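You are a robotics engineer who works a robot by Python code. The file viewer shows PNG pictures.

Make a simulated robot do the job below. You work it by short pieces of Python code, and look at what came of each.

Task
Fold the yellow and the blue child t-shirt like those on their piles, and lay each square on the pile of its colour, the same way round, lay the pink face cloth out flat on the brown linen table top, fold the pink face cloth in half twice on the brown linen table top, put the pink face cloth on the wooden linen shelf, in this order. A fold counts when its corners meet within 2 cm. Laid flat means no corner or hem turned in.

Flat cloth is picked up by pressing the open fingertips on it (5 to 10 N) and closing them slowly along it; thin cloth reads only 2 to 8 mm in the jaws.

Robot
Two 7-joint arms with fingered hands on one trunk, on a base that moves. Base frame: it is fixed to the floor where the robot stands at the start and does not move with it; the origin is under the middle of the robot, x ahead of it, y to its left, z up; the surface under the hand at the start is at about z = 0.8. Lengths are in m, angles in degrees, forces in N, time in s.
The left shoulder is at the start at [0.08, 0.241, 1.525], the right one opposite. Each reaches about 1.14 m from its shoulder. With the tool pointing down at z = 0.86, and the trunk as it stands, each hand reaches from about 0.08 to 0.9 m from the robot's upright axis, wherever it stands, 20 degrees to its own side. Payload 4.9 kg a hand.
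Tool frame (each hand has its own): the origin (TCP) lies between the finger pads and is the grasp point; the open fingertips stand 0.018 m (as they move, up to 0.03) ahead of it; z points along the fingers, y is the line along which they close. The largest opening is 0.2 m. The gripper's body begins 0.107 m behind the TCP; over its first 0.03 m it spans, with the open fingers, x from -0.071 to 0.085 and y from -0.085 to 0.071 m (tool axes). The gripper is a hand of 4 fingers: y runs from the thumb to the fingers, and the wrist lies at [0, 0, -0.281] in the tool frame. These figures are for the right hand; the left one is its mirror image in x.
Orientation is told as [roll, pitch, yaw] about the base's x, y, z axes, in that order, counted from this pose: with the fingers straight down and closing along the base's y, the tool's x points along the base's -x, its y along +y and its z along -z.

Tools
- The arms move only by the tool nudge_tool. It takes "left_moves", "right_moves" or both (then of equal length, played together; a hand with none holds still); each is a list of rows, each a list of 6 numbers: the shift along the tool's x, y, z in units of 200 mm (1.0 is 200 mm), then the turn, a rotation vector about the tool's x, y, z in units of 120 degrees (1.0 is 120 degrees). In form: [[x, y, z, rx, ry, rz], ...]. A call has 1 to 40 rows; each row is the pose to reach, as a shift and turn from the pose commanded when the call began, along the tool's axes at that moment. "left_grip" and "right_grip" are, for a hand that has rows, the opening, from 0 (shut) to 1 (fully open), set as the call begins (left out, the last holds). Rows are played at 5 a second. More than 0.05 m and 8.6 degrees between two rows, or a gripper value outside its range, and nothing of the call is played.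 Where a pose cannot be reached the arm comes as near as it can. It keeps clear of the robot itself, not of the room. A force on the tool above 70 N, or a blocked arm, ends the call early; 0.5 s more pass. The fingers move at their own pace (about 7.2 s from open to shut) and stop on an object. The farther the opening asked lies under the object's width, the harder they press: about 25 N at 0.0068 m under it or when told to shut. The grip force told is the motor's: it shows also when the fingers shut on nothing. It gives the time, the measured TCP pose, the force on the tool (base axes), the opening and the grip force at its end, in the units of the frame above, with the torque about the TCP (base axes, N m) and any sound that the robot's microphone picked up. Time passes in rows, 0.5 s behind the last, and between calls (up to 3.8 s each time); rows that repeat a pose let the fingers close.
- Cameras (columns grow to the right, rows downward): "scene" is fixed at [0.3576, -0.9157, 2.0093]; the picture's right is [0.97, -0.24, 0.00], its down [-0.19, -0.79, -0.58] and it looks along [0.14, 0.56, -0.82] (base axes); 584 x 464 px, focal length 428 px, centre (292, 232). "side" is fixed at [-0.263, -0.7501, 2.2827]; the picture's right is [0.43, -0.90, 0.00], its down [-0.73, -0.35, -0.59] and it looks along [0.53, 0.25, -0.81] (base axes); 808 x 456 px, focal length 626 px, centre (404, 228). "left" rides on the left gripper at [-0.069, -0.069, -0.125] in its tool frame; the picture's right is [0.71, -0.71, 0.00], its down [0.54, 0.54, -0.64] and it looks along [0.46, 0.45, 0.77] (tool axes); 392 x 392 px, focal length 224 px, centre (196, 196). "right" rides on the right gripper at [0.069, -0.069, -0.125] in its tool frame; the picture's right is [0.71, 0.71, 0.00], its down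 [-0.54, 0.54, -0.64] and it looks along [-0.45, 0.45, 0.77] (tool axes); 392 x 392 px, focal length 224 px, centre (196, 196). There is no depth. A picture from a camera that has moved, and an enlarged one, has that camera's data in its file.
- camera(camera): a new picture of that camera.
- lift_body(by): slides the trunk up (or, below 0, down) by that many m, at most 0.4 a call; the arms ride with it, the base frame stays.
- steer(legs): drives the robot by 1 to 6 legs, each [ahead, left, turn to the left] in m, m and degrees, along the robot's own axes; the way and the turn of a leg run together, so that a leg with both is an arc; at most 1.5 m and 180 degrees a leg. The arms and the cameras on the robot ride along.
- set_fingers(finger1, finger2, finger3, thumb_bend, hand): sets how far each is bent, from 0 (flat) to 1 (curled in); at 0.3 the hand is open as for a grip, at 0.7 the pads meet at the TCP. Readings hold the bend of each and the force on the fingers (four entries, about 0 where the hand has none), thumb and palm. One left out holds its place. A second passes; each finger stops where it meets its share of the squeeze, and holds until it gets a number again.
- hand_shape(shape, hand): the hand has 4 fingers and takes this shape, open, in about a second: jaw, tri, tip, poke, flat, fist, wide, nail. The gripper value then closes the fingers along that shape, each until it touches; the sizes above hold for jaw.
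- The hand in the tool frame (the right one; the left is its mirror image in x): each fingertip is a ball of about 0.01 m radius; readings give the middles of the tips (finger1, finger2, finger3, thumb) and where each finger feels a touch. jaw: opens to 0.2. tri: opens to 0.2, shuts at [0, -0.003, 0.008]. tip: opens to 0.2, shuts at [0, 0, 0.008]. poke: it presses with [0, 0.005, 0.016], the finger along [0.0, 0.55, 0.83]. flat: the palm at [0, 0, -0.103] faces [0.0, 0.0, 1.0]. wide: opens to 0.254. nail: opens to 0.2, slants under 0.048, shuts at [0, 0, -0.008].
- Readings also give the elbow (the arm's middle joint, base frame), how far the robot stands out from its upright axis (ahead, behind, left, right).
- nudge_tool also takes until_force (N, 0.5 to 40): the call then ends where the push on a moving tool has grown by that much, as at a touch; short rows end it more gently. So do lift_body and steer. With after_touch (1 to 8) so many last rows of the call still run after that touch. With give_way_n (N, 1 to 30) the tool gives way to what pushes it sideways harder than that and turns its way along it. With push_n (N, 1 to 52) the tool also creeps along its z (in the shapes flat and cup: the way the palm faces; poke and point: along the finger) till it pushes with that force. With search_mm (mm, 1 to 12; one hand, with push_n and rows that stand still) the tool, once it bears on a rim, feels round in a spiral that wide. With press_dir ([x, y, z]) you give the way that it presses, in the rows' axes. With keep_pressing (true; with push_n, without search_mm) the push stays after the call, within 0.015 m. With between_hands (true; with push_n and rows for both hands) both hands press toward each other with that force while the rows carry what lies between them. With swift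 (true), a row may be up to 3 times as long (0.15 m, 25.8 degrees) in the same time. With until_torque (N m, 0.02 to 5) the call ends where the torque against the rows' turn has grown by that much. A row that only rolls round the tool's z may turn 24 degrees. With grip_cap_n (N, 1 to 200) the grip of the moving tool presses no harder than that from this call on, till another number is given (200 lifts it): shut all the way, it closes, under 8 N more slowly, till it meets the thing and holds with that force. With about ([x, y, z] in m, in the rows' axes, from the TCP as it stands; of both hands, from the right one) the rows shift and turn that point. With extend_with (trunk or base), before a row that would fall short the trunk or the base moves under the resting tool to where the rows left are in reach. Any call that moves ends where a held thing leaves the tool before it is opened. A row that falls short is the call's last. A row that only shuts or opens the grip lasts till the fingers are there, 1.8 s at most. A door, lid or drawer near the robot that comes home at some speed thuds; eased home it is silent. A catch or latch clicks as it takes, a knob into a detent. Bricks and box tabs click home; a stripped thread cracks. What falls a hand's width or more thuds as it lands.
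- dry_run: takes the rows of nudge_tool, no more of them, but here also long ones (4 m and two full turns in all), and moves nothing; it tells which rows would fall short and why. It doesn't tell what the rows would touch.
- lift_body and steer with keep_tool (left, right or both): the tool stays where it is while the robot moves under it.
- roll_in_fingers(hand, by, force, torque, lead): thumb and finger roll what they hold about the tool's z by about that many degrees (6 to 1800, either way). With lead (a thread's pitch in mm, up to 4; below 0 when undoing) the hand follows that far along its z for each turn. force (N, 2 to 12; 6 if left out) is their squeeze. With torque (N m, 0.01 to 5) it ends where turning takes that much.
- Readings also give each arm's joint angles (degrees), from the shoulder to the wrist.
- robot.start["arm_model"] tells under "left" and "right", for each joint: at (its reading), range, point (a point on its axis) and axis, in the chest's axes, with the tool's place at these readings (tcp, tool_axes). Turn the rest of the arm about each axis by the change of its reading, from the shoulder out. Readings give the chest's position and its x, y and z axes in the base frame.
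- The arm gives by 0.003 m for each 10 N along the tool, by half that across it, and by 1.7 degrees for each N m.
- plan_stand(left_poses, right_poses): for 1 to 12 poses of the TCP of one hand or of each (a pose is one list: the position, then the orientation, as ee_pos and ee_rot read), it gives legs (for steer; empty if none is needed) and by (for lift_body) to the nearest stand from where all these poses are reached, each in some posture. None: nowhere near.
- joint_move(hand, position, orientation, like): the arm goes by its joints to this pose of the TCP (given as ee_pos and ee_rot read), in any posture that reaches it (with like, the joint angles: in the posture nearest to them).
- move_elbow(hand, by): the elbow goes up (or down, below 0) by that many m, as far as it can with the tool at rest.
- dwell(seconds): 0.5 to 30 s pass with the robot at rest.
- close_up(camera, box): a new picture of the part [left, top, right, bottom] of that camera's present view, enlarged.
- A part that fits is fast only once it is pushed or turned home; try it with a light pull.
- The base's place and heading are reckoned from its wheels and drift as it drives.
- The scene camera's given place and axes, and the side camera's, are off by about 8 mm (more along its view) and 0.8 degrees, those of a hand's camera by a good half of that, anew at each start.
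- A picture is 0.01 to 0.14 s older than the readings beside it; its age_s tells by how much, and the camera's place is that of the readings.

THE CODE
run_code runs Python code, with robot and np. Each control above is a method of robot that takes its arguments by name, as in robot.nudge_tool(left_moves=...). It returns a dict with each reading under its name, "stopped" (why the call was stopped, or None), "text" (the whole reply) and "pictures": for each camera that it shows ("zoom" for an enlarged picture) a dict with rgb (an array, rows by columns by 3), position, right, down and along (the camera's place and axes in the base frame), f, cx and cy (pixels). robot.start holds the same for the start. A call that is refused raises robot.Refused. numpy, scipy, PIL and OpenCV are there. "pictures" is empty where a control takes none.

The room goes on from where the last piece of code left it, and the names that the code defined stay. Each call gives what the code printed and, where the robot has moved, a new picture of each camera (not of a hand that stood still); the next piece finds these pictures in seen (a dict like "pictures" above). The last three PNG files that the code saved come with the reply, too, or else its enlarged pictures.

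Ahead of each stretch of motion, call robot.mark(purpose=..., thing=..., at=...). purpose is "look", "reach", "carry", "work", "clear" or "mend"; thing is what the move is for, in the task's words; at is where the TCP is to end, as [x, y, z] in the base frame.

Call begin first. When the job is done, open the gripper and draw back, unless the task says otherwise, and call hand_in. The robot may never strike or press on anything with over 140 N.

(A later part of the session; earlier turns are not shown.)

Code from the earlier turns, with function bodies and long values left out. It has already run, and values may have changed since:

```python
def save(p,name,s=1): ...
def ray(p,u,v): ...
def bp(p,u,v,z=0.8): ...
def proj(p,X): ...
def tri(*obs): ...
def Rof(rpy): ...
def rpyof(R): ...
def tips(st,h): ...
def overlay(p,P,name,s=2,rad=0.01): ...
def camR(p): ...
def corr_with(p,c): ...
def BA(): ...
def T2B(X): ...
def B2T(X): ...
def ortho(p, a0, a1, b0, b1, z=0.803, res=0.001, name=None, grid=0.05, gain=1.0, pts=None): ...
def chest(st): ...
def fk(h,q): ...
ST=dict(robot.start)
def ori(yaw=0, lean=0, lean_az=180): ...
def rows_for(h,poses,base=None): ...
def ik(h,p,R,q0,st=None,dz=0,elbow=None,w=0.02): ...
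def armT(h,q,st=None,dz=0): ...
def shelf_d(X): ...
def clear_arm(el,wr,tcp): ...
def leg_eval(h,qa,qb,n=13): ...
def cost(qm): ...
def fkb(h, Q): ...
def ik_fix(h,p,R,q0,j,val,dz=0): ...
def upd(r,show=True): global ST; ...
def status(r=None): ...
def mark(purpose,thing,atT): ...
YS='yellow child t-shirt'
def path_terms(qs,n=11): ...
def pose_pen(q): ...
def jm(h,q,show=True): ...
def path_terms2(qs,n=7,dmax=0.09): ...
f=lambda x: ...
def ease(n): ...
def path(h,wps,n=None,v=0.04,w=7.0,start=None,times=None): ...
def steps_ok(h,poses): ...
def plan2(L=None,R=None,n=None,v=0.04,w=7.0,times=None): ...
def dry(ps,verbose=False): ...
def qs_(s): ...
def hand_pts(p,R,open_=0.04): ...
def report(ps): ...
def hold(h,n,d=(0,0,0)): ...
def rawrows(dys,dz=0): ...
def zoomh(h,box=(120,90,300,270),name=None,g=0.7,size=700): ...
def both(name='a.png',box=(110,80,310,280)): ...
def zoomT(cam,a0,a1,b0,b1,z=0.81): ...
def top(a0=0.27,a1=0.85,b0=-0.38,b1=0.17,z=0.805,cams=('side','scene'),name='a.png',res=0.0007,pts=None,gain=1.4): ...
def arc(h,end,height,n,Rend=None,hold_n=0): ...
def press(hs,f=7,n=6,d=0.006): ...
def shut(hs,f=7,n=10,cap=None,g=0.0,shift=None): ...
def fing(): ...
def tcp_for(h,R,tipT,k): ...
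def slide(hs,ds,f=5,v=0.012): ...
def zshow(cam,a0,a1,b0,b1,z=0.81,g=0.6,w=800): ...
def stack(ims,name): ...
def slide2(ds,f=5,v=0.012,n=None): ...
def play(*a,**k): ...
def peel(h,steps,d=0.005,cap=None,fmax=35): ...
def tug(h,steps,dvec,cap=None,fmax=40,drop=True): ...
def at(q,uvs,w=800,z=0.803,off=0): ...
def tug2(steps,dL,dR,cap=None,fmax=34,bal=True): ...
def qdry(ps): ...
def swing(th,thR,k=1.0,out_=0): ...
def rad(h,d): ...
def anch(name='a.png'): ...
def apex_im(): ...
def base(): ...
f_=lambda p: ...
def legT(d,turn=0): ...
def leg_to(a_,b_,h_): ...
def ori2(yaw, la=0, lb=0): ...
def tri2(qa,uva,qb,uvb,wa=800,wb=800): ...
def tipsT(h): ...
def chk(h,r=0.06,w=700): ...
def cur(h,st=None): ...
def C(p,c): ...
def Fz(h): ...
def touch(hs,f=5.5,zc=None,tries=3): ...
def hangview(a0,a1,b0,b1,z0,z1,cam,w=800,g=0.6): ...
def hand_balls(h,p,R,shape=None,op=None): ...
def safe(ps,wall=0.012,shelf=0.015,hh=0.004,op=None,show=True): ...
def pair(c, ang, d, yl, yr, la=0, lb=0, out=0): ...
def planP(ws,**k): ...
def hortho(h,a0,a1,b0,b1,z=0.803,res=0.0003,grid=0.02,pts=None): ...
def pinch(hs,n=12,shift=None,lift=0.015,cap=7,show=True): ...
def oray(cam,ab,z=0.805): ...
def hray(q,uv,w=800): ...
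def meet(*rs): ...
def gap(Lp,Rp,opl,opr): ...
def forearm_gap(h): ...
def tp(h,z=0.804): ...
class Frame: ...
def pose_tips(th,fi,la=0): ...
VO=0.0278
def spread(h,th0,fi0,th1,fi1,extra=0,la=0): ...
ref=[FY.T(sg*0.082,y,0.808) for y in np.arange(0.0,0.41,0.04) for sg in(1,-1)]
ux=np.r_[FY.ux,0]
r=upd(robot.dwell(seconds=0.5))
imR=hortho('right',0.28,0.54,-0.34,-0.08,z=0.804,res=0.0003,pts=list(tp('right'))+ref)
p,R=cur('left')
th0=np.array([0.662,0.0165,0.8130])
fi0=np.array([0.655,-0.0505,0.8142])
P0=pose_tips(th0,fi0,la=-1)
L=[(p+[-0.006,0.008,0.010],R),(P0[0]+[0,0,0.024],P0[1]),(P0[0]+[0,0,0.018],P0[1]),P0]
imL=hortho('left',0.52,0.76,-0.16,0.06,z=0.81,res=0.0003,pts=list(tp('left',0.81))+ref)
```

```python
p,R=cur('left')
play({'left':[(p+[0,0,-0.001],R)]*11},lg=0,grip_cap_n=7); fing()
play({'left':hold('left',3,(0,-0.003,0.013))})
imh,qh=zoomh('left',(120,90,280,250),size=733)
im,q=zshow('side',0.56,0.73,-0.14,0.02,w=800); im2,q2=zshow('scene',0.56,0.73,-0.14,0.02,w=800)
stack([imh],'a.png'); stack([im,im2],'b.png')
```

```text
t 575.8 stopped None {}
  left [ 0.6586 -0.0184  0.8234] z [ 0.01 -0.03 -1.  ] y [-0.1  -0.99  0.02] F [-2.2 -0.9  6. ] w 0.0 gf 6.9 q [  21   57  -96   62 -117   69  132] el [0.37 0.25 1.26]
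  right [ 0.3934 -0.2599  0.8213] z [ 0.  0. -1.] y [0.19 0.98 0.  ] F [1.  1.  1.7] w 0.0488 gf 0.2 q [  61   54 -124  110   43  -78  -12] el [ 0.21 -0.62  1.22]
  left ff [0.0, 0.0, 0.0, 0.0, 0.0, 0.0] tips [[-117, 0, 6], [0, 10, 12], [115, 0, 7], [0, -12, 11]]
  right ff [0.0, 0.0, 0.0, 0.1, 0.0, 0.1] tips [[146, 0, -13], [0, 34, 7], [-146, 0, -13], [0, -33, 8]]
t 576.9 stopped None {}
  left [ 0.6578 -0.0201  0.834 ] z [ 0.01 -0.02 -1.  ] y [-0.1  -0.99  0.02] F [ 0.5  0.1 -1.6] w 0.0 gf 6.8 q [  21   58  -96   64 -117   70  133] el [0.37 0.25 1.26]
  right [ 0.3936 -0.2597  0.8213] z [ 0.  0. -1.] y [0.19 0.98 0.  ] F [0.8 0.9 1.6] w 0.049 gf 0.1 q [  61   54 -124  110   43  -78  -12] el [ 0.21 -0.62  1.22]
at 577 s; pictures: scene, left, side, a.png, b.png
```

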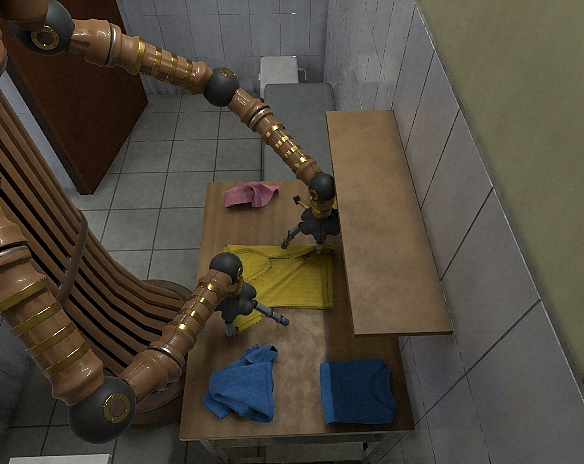

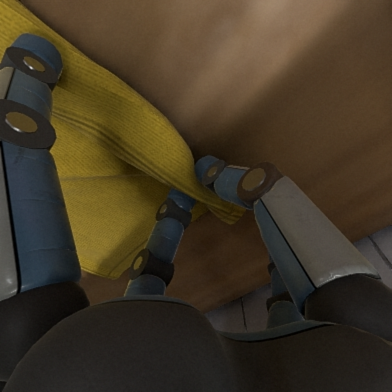

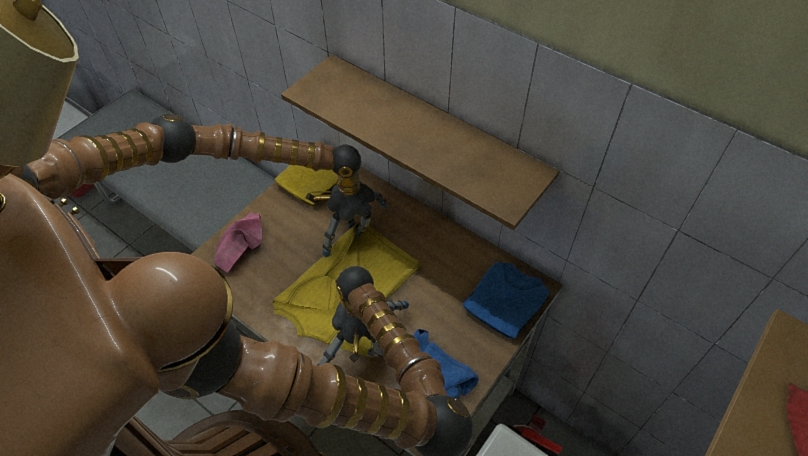

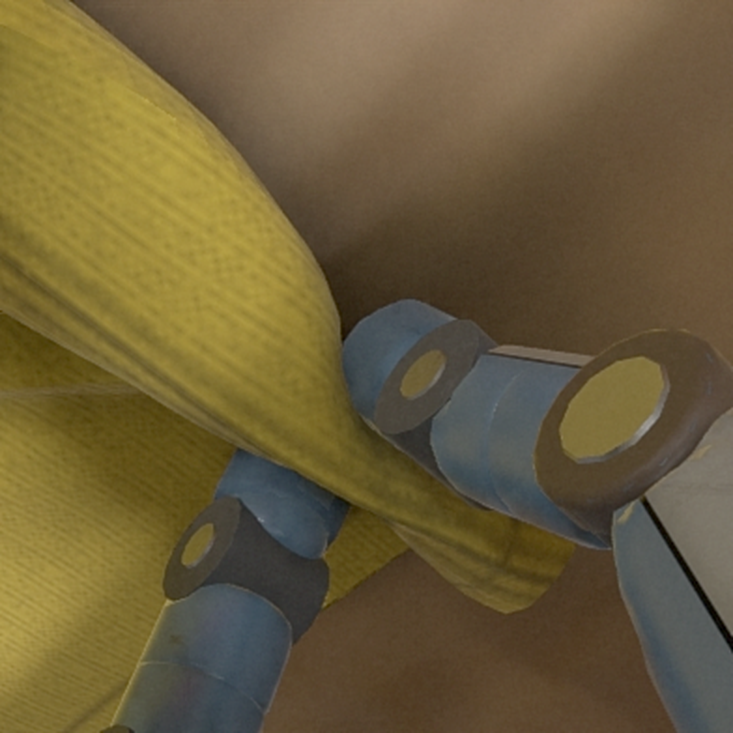

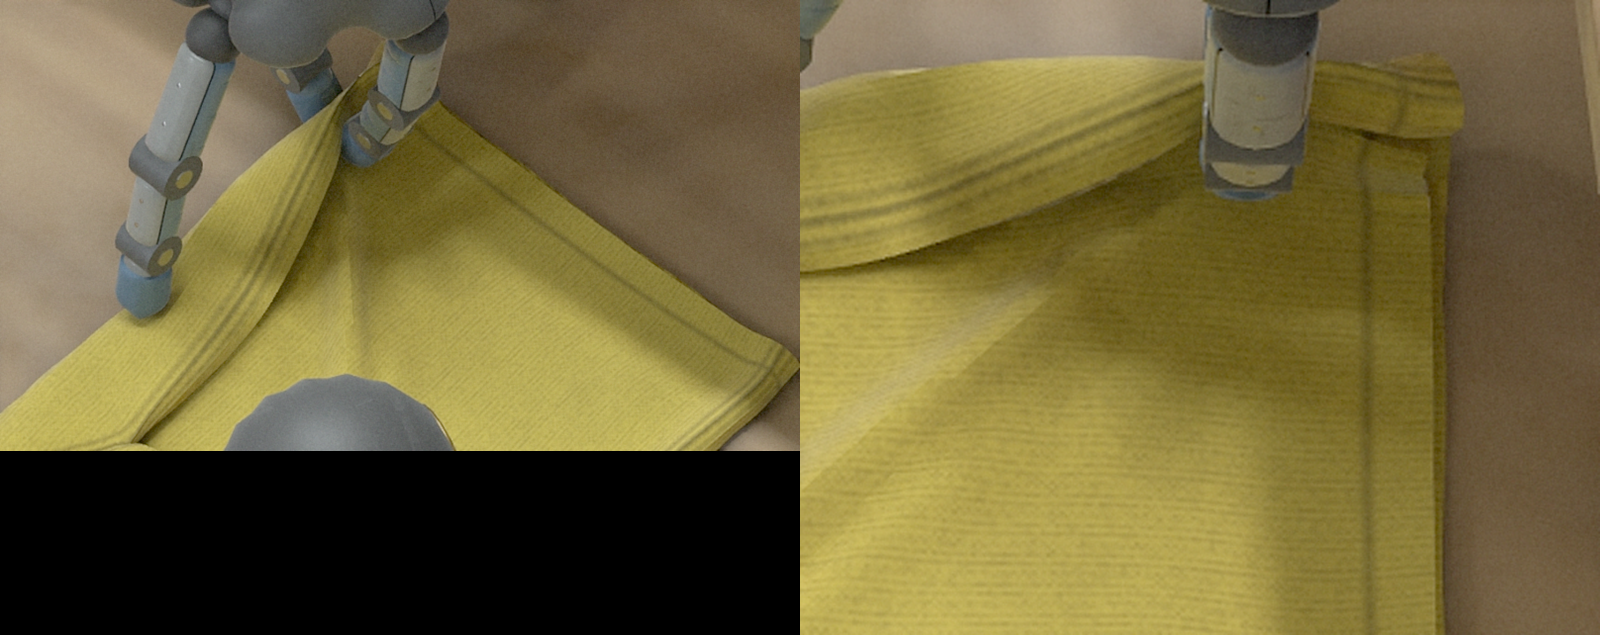

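```python
p,R=cur('left')
R2=ori2(174,-1,8)
L=[(p-ux*0.014+[0,0,0.006],R),(p-ux*0.036+[0,0,0.0],R2)]
play(safe(plan2(L=L,n=8),shelf=0.008))
imh,qh=zoomh('left',(100,70,300,270),size=733)
imL=hortho('left',0.52,0.76,-0.16,0.06,z=0.81,res=0.0003,pts=list(tp('left',0.81))+ref)
stack([imh,imL],'a.png')
qs=top(0.45,0.77,-0.3,0.08,res=0.00045,name='b.png',z=0.806,pts=ref)
```

```text
left 8 rows; wall gap 0.061 shelf gap 0.018 zmin 0.815
hand-hand gap 0.154
t 582.7 stopped None {}
  left [ 0.6543 -0.056   0.8344] z [ 0.02 -0.14 -0.99] y [-0.11 -0.98  0.13] F [-0.1  1.9 -1.3] w 0.0 gf 7.5 q [  22   56  -94   65 -116   67  131] el [0.36 0.25 1.25]
  right [ 0.3936 -0.2597  0.8212] z [ 0.  0. -1.] y [0.19 0.98 0.  ] F [0.9 0.9 1.3] w 0.0496 gf 0.0 q [  61   54 -124  110   43  -78  -12] el [ 0.2  -0.62  1.22]
at 583 s; pictures: scene, left, side, a.png, b.png
```

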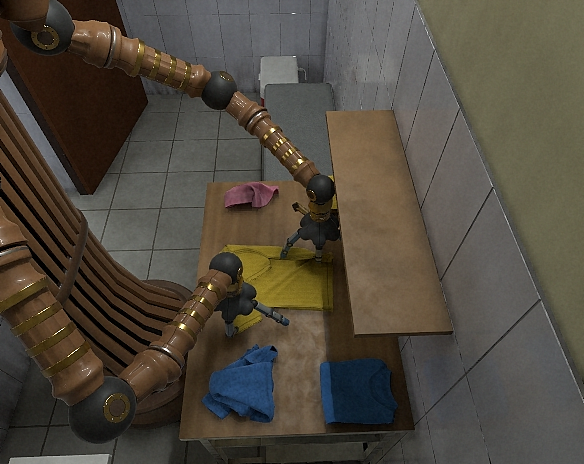

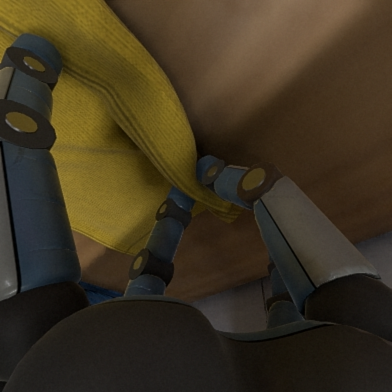

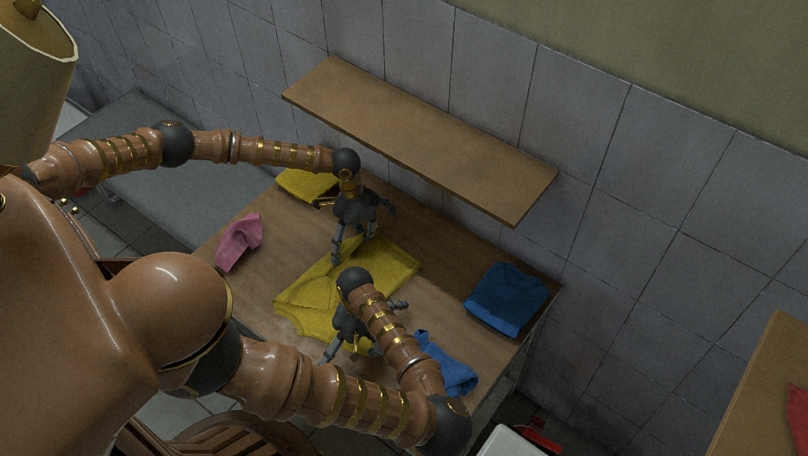

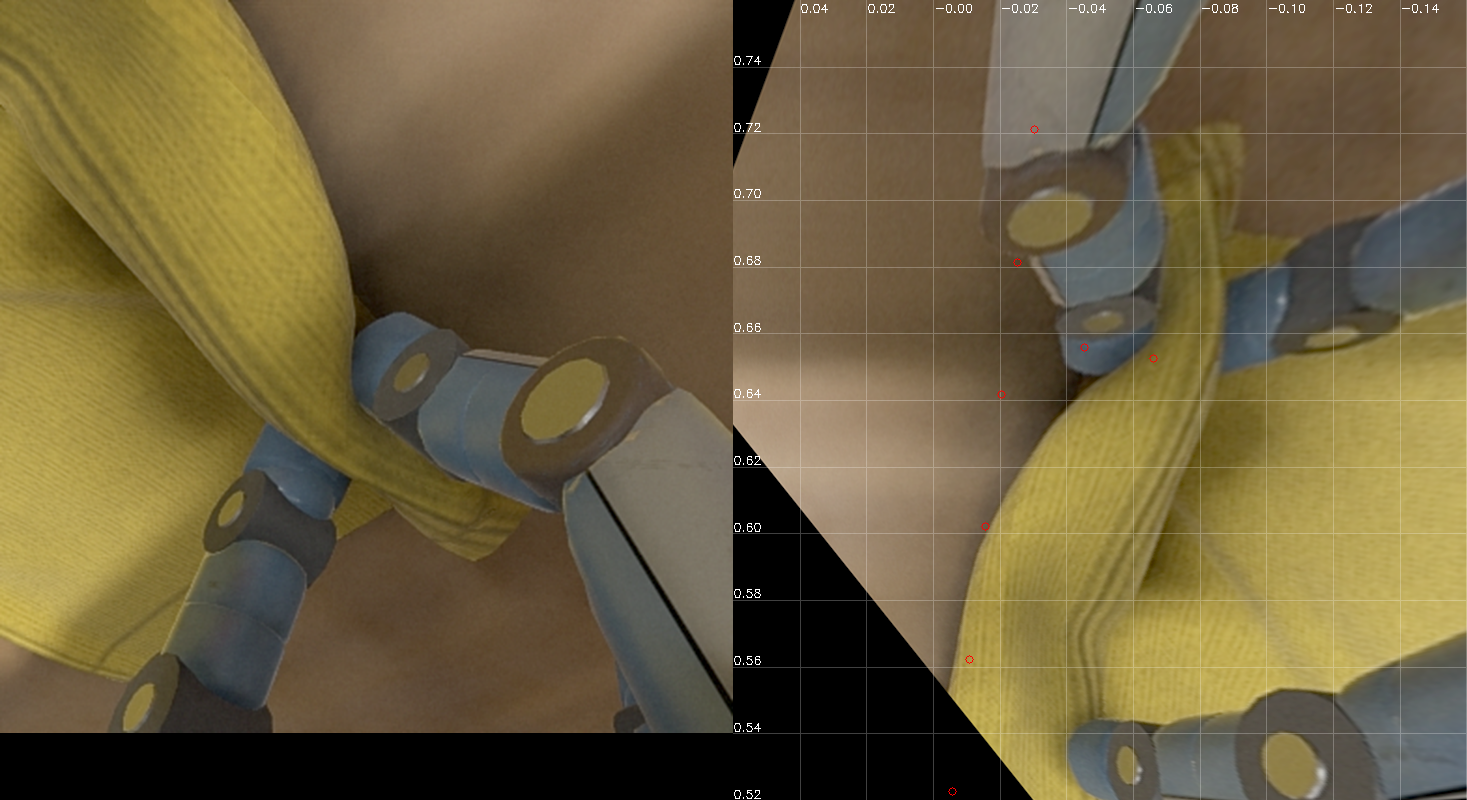

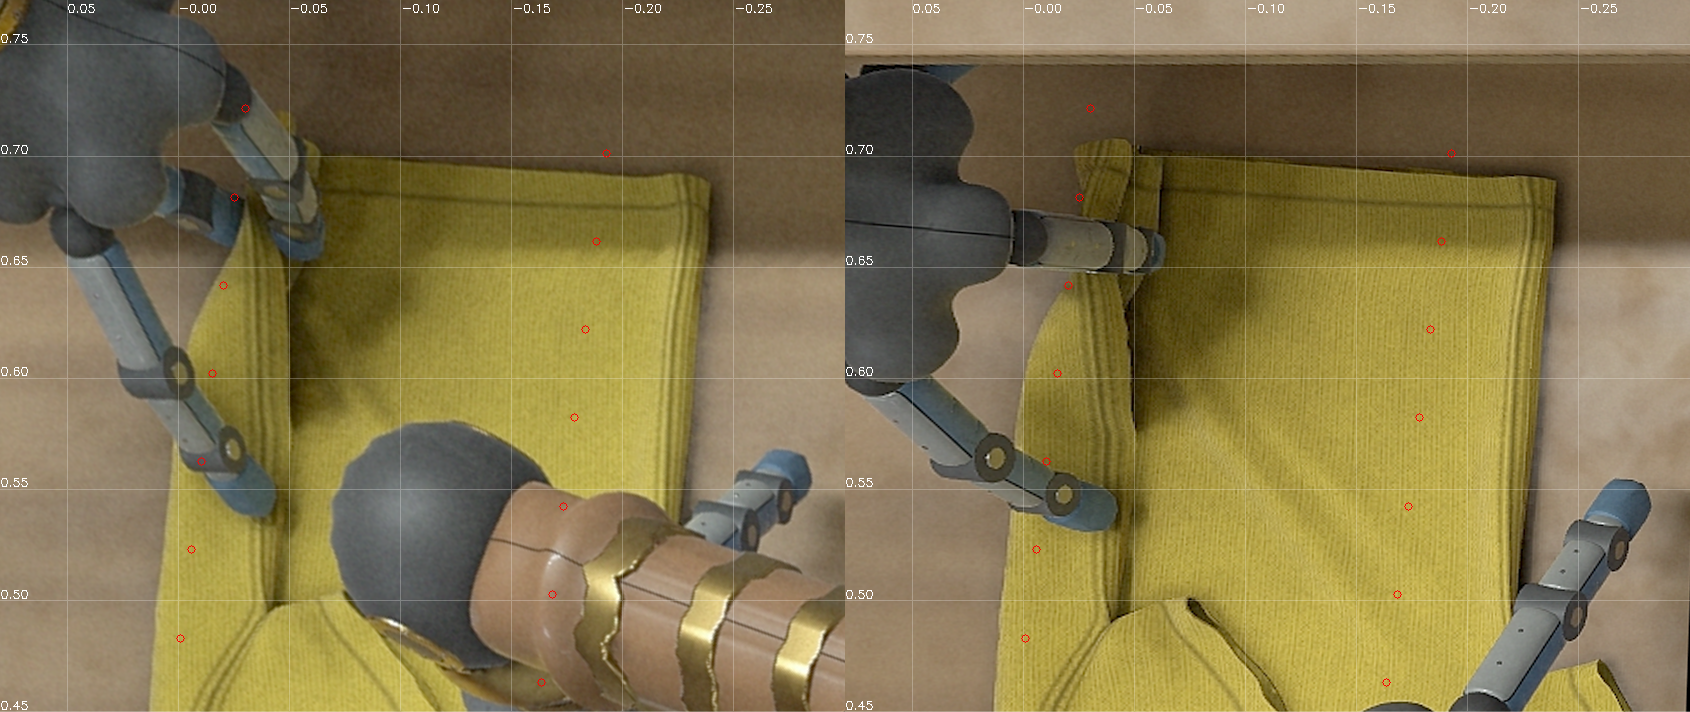

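```python
p,R=cur('left')
u=np.array([-0.1,-0.94,-0.34]); u/=np.linalg.norm(u)
c=np.array([0.657,-0.023,0.8215])
P1=pose_tips(c-u*0.01,c+u*0.01,la=-1)
play(safe(plan2(L=[P1],n=8),shelf=0.008))
th0=c-u*0.01; fi0=c+u*0.01
ps,g=spread('left',th0,fi0,th0+[0,-0.004,0.002],[0.650,-0.088,0.8185],la=-1,extra=1)
play(safe({'left':ps},op=0.05,shelf=0.008),lg=g)
imh,qh=zoomh('left',(100,70,300,270),size=733)
imL=hortho('left',0.52,0.76,-0.16,0.06,z=0.81,res=0.0003,pts=list(tp('left',0.81))+ref)
stack([imh,imL],'a.png')
qs=top(0.45,0.77,-0.3,0.08,res=0.00045,name='b.png',z=0.806,pts=ref)
```

```text
left 8 rows; wall gap 0.062 shelf gap 0.027 zmin 0.808
hand-hand gap 0.157
t 589.1 stopped None {}
  left [ 0.6561 -0.0262  0.8285] z [ 0.04  0.33 -0.94] y [-0.1  -0.94 -0.33] F [-0.3 -0.3  0.4] w 0.0 gf 7.1 q [   7   61 -100   54 -123   80  142] el [0.39 0.16 1.28]
  right [ 0.3937 -0.26    0.8211] z [ 0.  0. -1.] y [0.19 0.98 0.  ] F [0.9 0.9 1.5] w 0.0498 gf 0.2 q [  61   54 -124  110   43  -78  -12] el [ 0.21 -0.62  1.22]
left 10 rows; wall gap 0.062 shelf gap 0.031 zmin 0.802
hand-hand gap 0.152
t 591.1 stopped None {}
  left [ 0.6541 -0.0534  0.8301] z [ 0.03  0.12 -0.99] y [-0.11 -0.99 -0.13] F [-0.7  1.6  0.3] w 0.0518 gf 0.0 q [  12   59  -97   60 -120   74  139] el [0.38 0.19 1.27]
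  right [ 0.3936 -0.2599  0.8211] z [ 0.  0. -1.] y [0.19 0.98 0.  ] F [1.  0.9 1.1] w 0.0499 gf 0.1 q [  61   54 -124  110   43  -78  -12] el [ 0.21 -0.62  1.22]
at 591 s; pictures: scene, left, side, a.png, b.png
```

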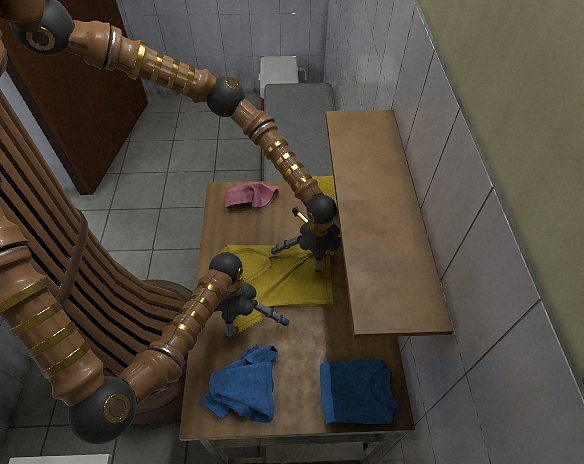

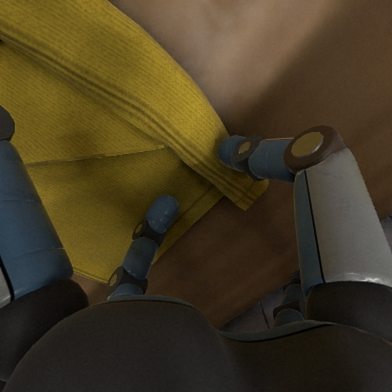

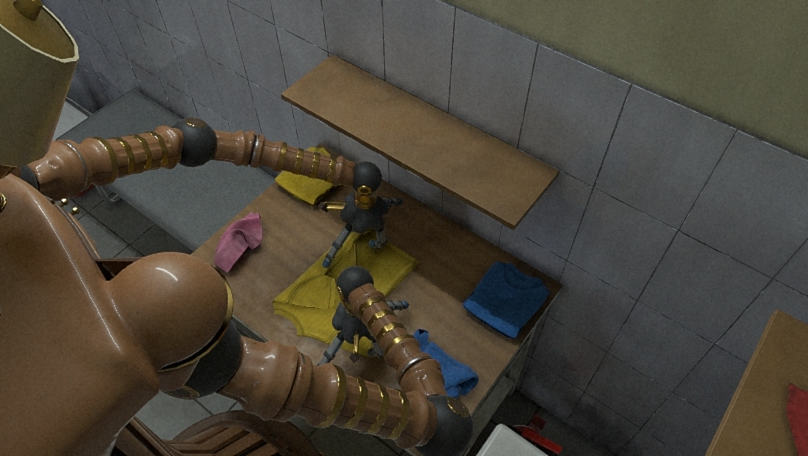

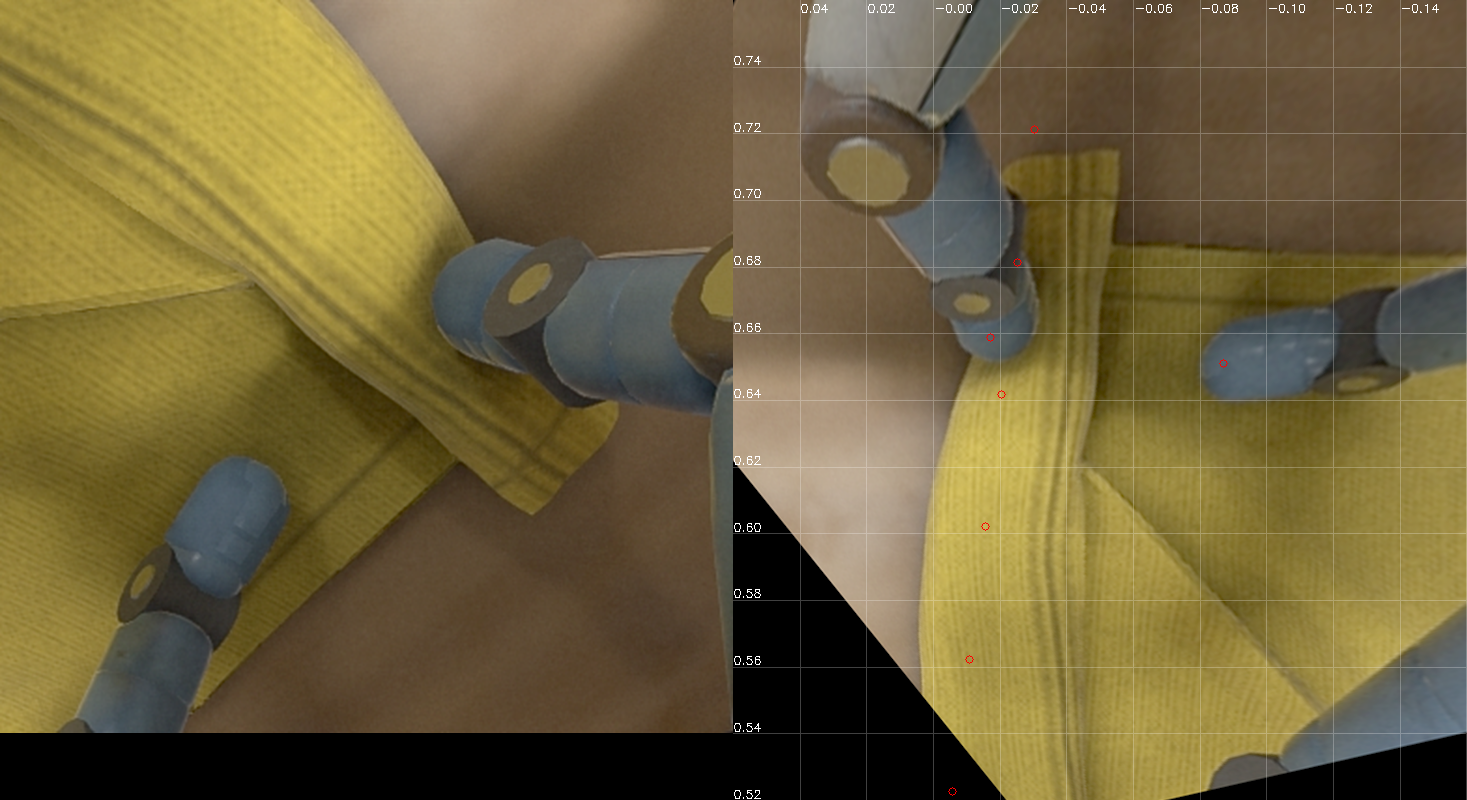

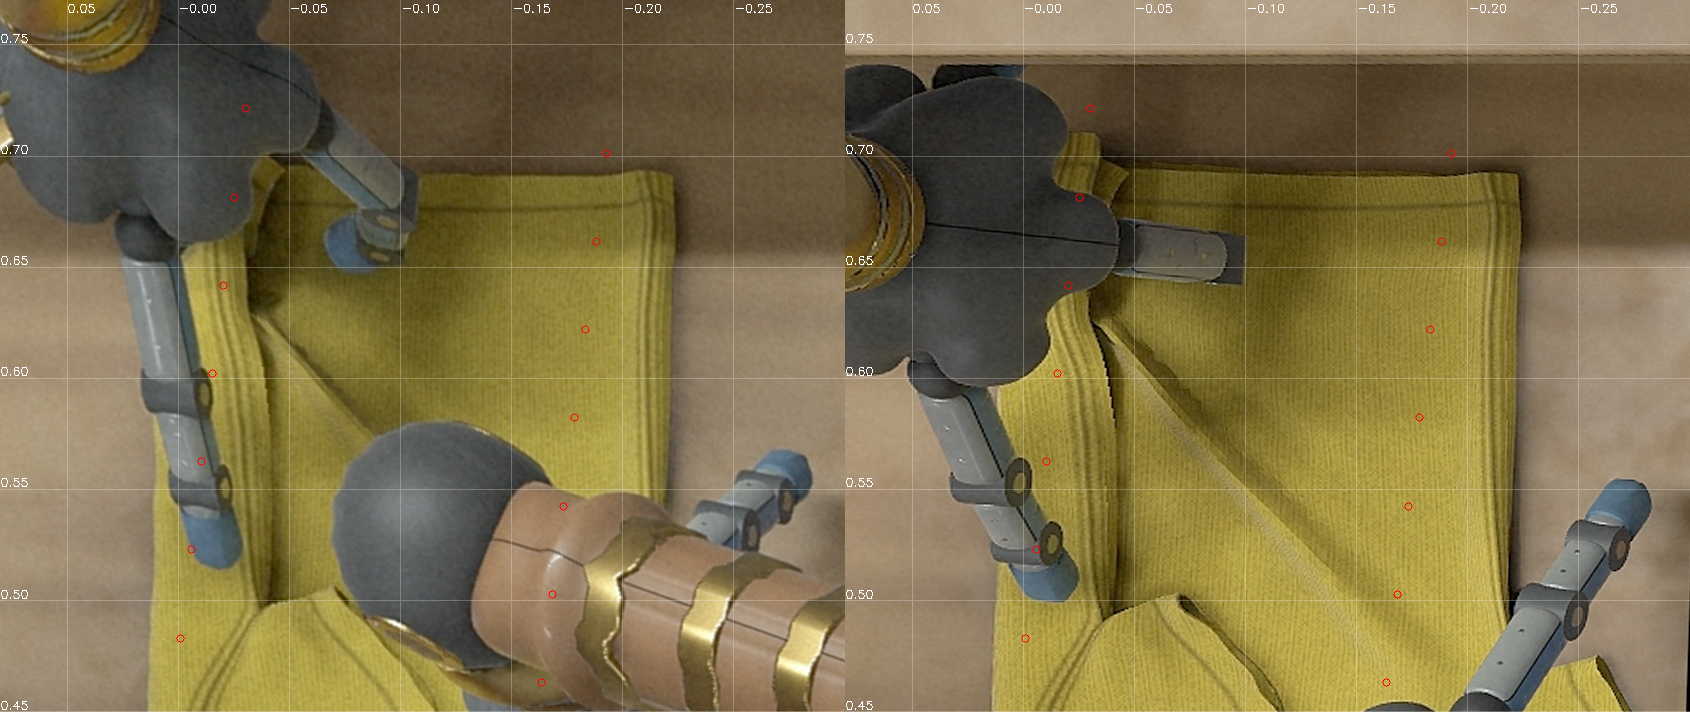

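```python
qh2=C(qh,'left')
im,q=zshow('side',0.58,0.73,-0.1,0.03,w=800); im2,q2=zshow('scene',0.58,0.73,-0.1,0.03,w=800)
print(meet(hray(qh2,(533,514),w=733),oray('scene',(0.711,-0.034),0.806)))
print(meet(hray(qh2,(330,372),w=733),oray('scene',(0.64,-0.029),0.806)))
stack([im,im2],'b.png'); print(tipsT('left').round(4))
```

```text
(array([ 0.706 , -0.0481,  0.8241]), [0.0029, 0.0029])
(array([ 0.6387, -0.0443,  0.8296]), [0.0008, 0.0008])
[[ 0.5082 -0.0384  0.8395]
 [ 0.651  -0.0872  0.8181]
 [ 0.7985 -0.0711  0.8467]
 [ 0.6587 -0.0173  0.8263]]
at 591 s; pictures: b.png
```

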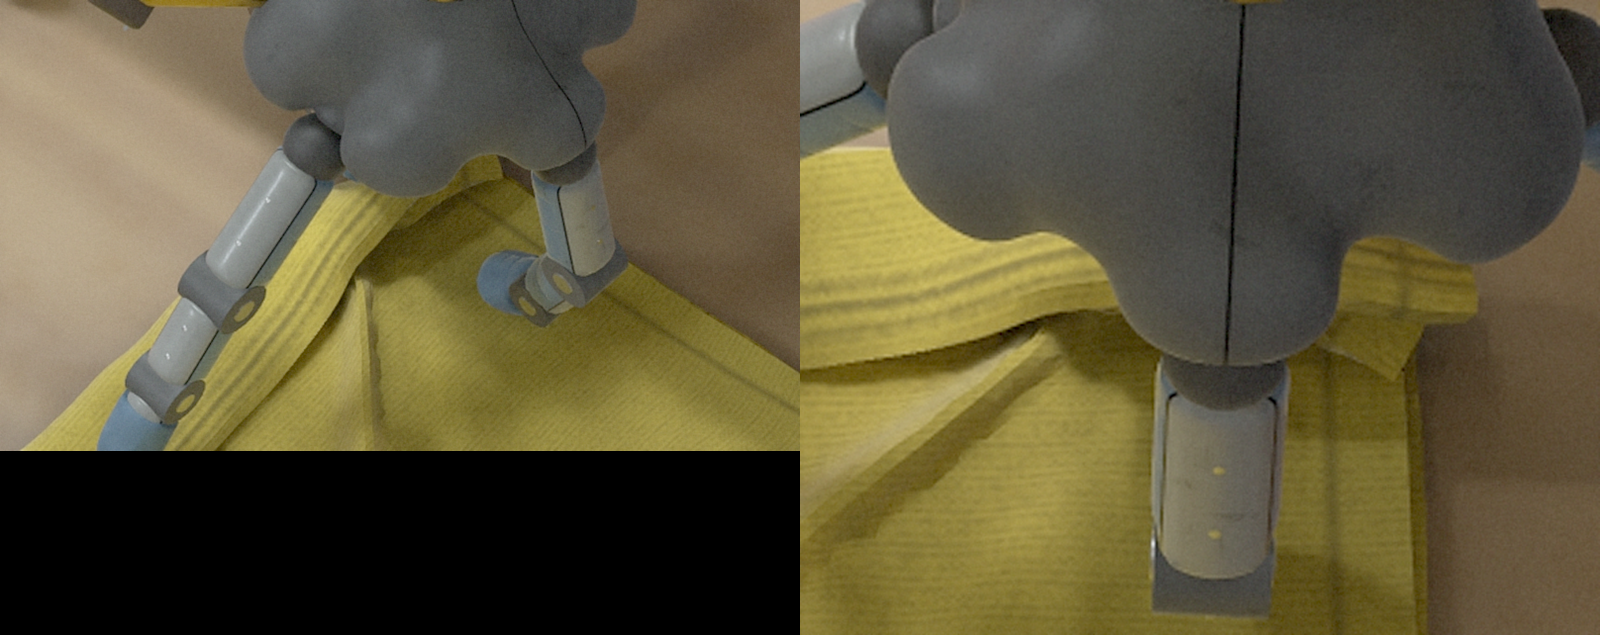

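```python
T=tipsT('left'); th0,fi0=T[3],T[1]
ps=[]; s0=np.linalg.norm(th0-fi0)
for i in range(12):
    s=max(0.02,s0-VO*0.2*(i+1)); k=(s0-s)/(s0-0.02)
    th=th0+np.array([0.002,-0.007,0.0105])*k
    ang=np.radians(7+21*k); u=np.array([-0.1,-np.cos(ang),-np.sin(ang)]); u/=np.linalg.norm(u)
    ps.append(pose_tips(th,th+u*s,la=-1)); print((th+u*s).round(4),end=' ')
mark('mend',YS,ps[-1][0])
play(safe({'left':ps},op=0.0,shelf=0.008),lg=0,grip_cap_n=7); fing()
p,R=cur('left')
play(safe(plan2(L=[(p+[0,0.008,0.014],R)],n=4),shelf=0.008))
imh,qh=zoomh('left',(100,70,300,270),size=733)
im,q=zshow('side',0.56,0.73,-0.14,0.03,w=800); im2,q2=zshow('scene',0.56,0.73,-0.14,0.03,w=800)
stack([imh],'a.png'); stack([im,im2],'b.png')
```

```text
[ 0.6524 -0.0821  0.817 ] [ 0.6532 -0.077   0.8167] [ 0.6539 -0.0719  0.8169] [ 0.6547 -0.0668  0.8175] [ 0.6555 -0.0617  0.8185] [ 0.6562 -0.0567  0.82  ] [ 0.657  -0.0519  0.8219] [ 0.6578 -0.0471  0.8243] [ 0.6586 -0.0425  0.8271] [ 0.6587 -0.0419  0.8275] [ 0.6587 -0.0419  0.8275] [ 0.6587 -0.0419  0.8275] left 12 rows; wall gap 0.059 shelf gap 0.033 zmin 0.811
hand-hand gap 0.153
t 594.0 stopped None {}
  left [ 0.659  -0.0375  0.839 ] z [ 0.08  0.45 -0.89] y [-0.1  -0.88 -0.46] F [-0.7 -0.7  0.4] w 0.0 gf 7.0 q [   0   62 -102   49 -124   84  144] el [0.39 0.11 1.29]
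  right [ 0.3936 -0.2599  0.8211] z [ 0.  0. -1.] y [0.19 0.98 0.  ] F [1.5 0.8 0.8] w 0.0499 gf 0.1 q [  61   54 -124  110   43  -78  -12] el [ 0.21 -0.62  1.22]
  left ff [0.1, 0.0, 0.0, 0.0, 0.0, 0.0] tips [[-136, 0, -6], [0, 7, 13], [134, 0, -2], [1, -10, 11]]
  right ff [0.0, 0.0, 0.1, 0.1, 0.0, 0.1] tips [[146, 0, -13], [0, 34, 8], [-146, 0, -13], [0, -33, 8]]
left 4 rows; wall gap 0.060 shelf gap 0.040 zmin 0.820
hand-hand gap 0.156
t 595.1 stopped None {}
  left [ 0.6591 -0.0287  0.8531] z [ 0.08  0.45 -0.89] y [-0.1  -0.88 -0.46] F [-0.7 -0.8  0.3] w 0.0 gf 7.0 q [   2   63 -102   53 -124   86  145] el [0.4  0.13 1.29]
  right [ 0.3936 -0.2598  0.8211] z [ 0.  0. -1.] y [0.19 0.98 0.  ] F [1.4 0.8 0.9] w 0.0499 gf 0.1 q [  61   54 -124  110   43  -78  -12] el [ 0.21 -0.62  1.22]
at 595 s; pictures: scene, left, side, a.png, b.png
```

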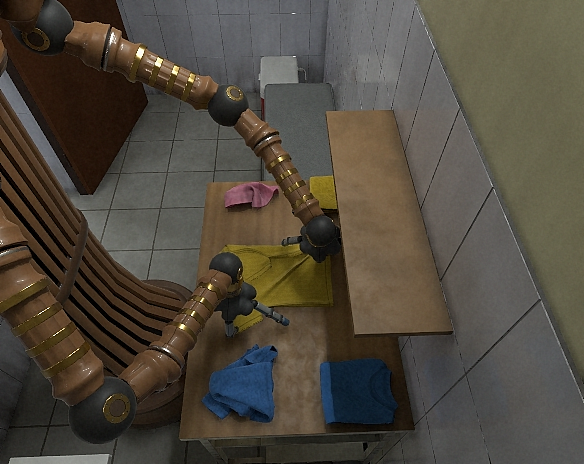

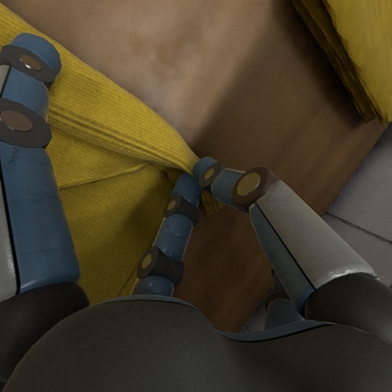

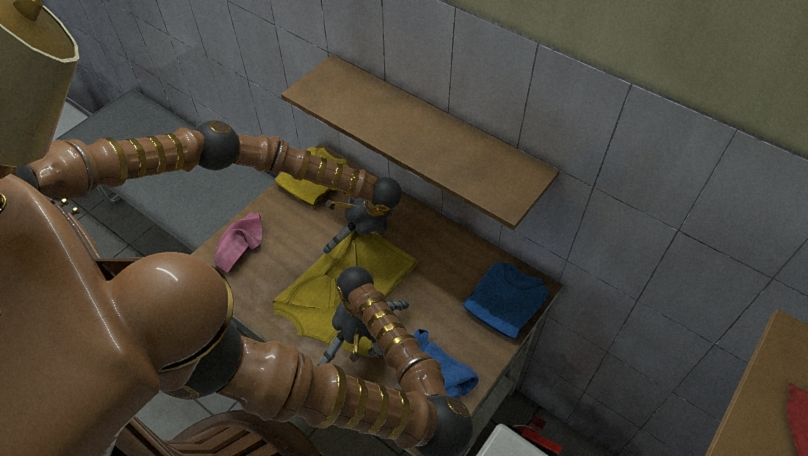

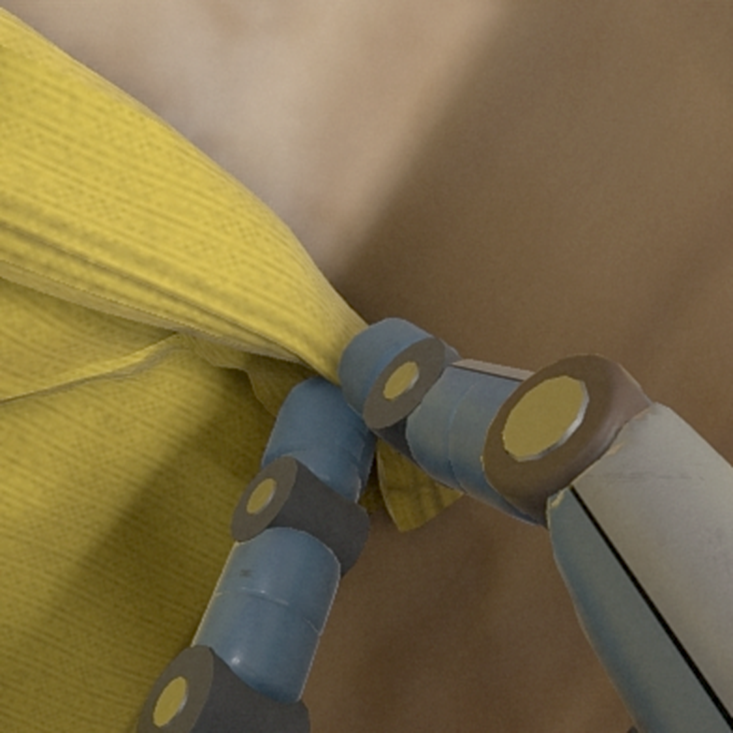

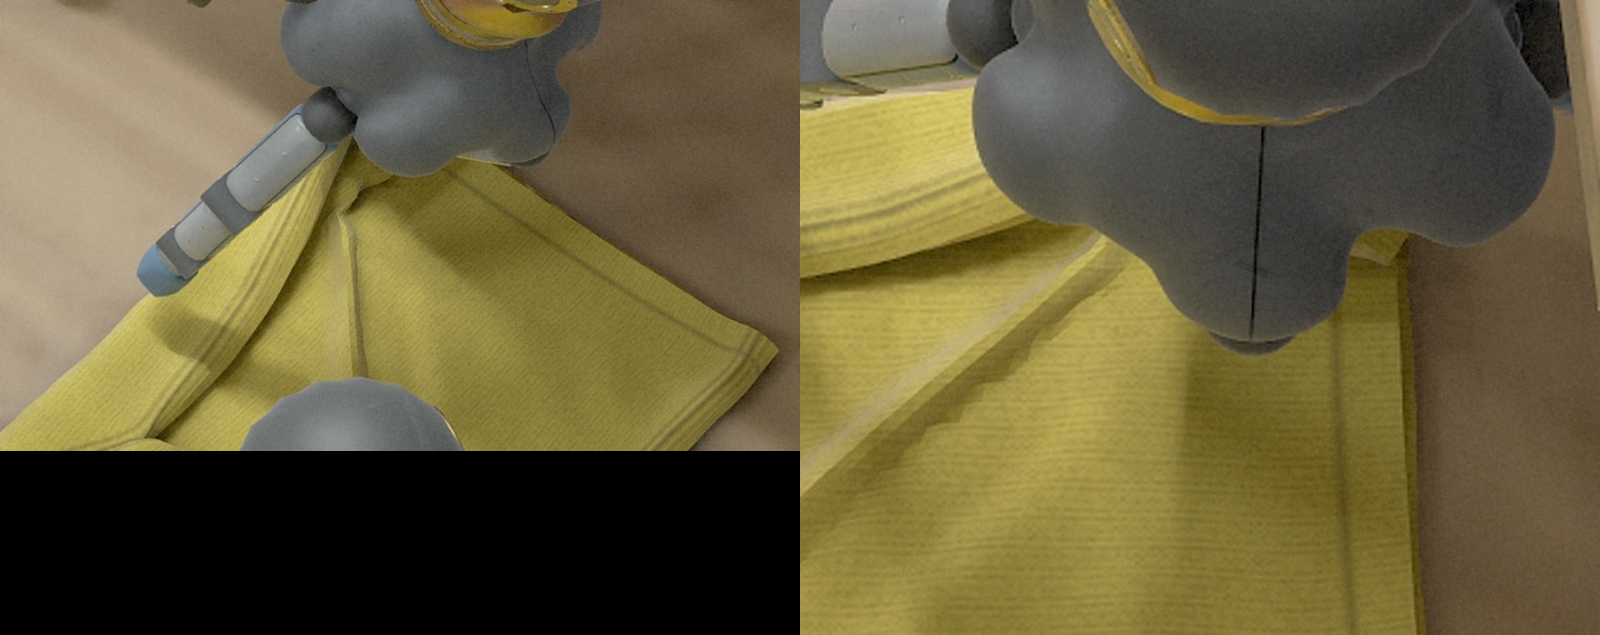

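```python
pR,RR=cur('right'); pL,RL=cur('left')
PLt=(np.array([0.658,-0.012,0.866]),ori2(174,-7,2))
th=np.array([0.668,-0.207,0.8125]); u=np.array([0.03,0.975,0.22]); u/=np.linalg.norm(u)
PR=pose_tips(th,th+u*0.04,la=-3)
R_=[(pR+[0,0,0.02],RR),(np.array([0.55,-0.235,0.855]),ori2(-6,-2,-8)),(PR[0]+[-0.002,0,0.012],PR[1]),PR]
L=[(pL+[0,0.003,0.003],RL),PLt,PLt,PLt]
ps=plan2(L=L,R=R_,n=17,times=[0.14,0.5,0.82,1])
safe(ps,op=0.02,shelf=0.008)
mark('mend',YS,PR[0]); play(ps,rg_=0.1)
print(forearm_gap('left'),forearm_gap('right'))
imh,qh=zoomh('left',(60,60,340,340),size=733)
imR=hortho('right',0.52,0.76,-0.28,0.02,z=0.804,res=0.00035,pts=list(tp('right'))+ref)
stack([imh,imR],'a.png')
```

```text
left 17 rows; wall gap 0.060 shelf gap 0.016 zmin 0.828
right 17 rows; wall gap 0.050 shelf gap 0.027 zmin 0.802
hand-hand gap 0.028
t 599.0 stopped None {}
  left [ 0.6572 -0.0116  0.8662] z [ 0.12 -0.03 -0.99] y [-0.1  -0.99  0.02] F [-0.5  1.5 -0.9] w 0.0 gf 7.2 q [  28   60  -99   76 -123   70  140] el [0.36 0.29 1.27]
  right [ 0.6684 -0.1885  0.8243] z [ 0.06  0.22 -0.97] y [0.03 0.98 0.22] F [-1.8  2.1  3.3] w 0.0203 gf 0.0 q [ 32  56 -97  67  67 -61 -48] el [ 0.34 -0.49  1.25]
0.018 0.038
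at 599 s; pictures: scene, right, left, side, a.png
```

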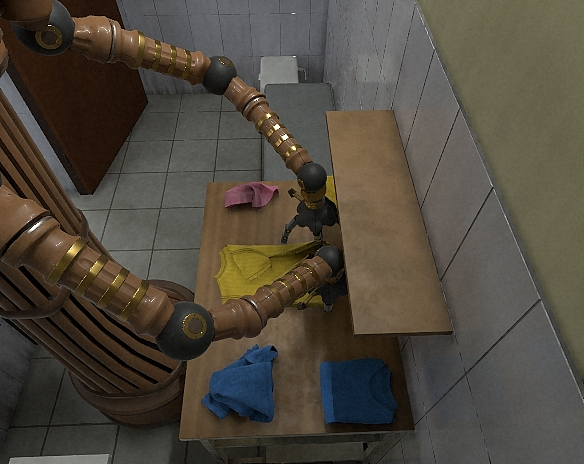

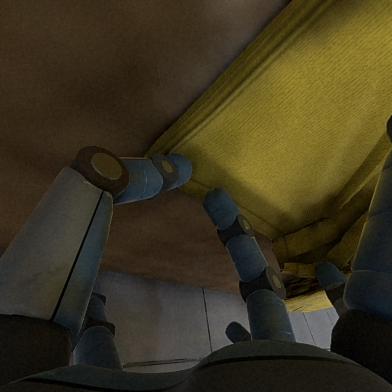

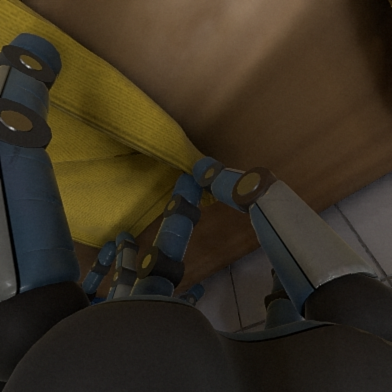

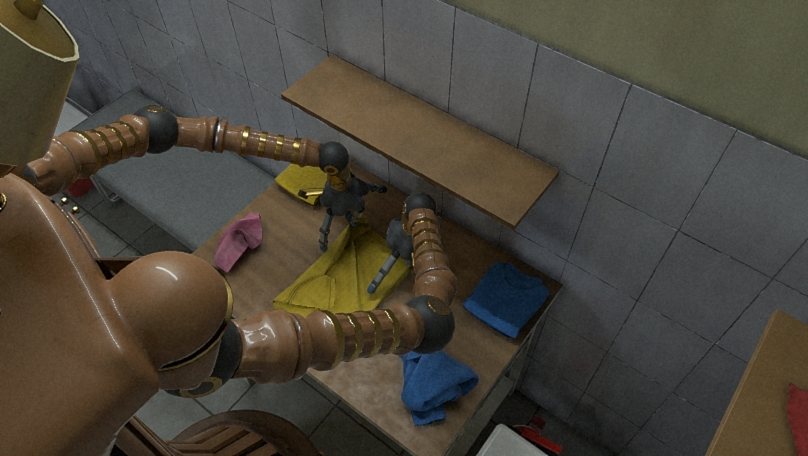

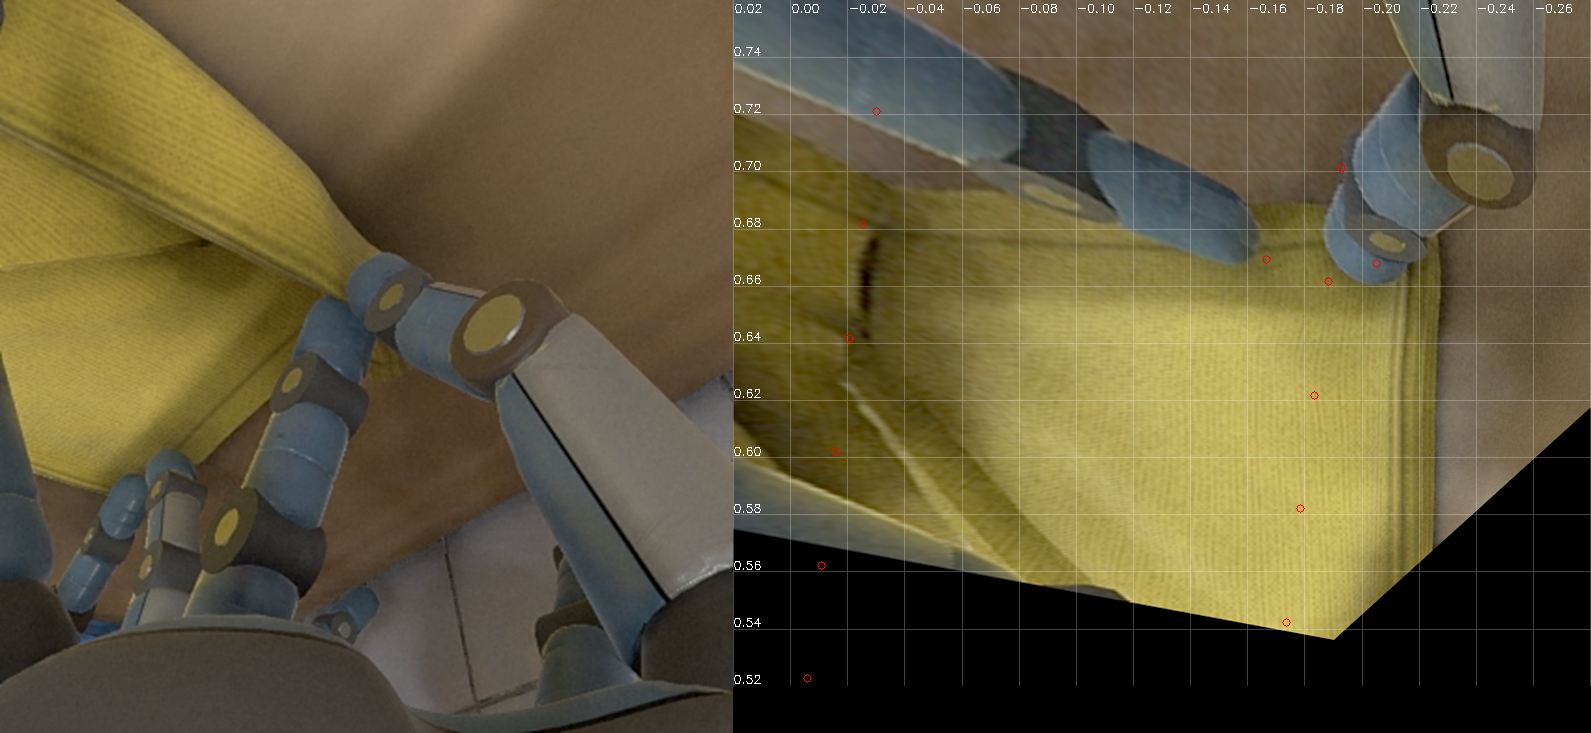

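```python
pR,RR=cur('right')
play(plan2(R=[(np.r_[pR[:2]+[-0.007,-0.029],0.8238],RR)],n=8))
imh,qh=zoomh('left',(60,60,340,340),size=733)
imh2,qh2=zoomh('right',(180,120,392,332),size=733)
stack([imh,imh2],'a.png')
im,q=zshow('side',0.45,0.73,-0.2,0.03,w=800); im2,q2=zshow('scene',0.45,0.73,-0.2,0.03,w=800)
stack([im,im2],'b.png')
```

```text
t 601.0 stopped None {}
  left [ 0.6572 -0.0116  0.8663] z [ 0.12 -0.03 -0.99] y [-0.1  -0.99  0.02] F [-0.5  1.5 -1. ] w 0.0 gf 7.0 q [  28   60  -99   76 -123   70  140] el [0.36 0.29 1.27]
  right [ 0.6621 -0.217   0.8246] z [ 0.06  0.22 -0.97] y [0.03 0.98 0.22] F [-3.1  3.6  4.7] w 0.0206 gf 0.1 q [ 36  55 -97  69  67 -62 -50] el [ 0.33 -0.51  1.25]
at 601 s; pictures: scene, right, side, a.png, b.png
```

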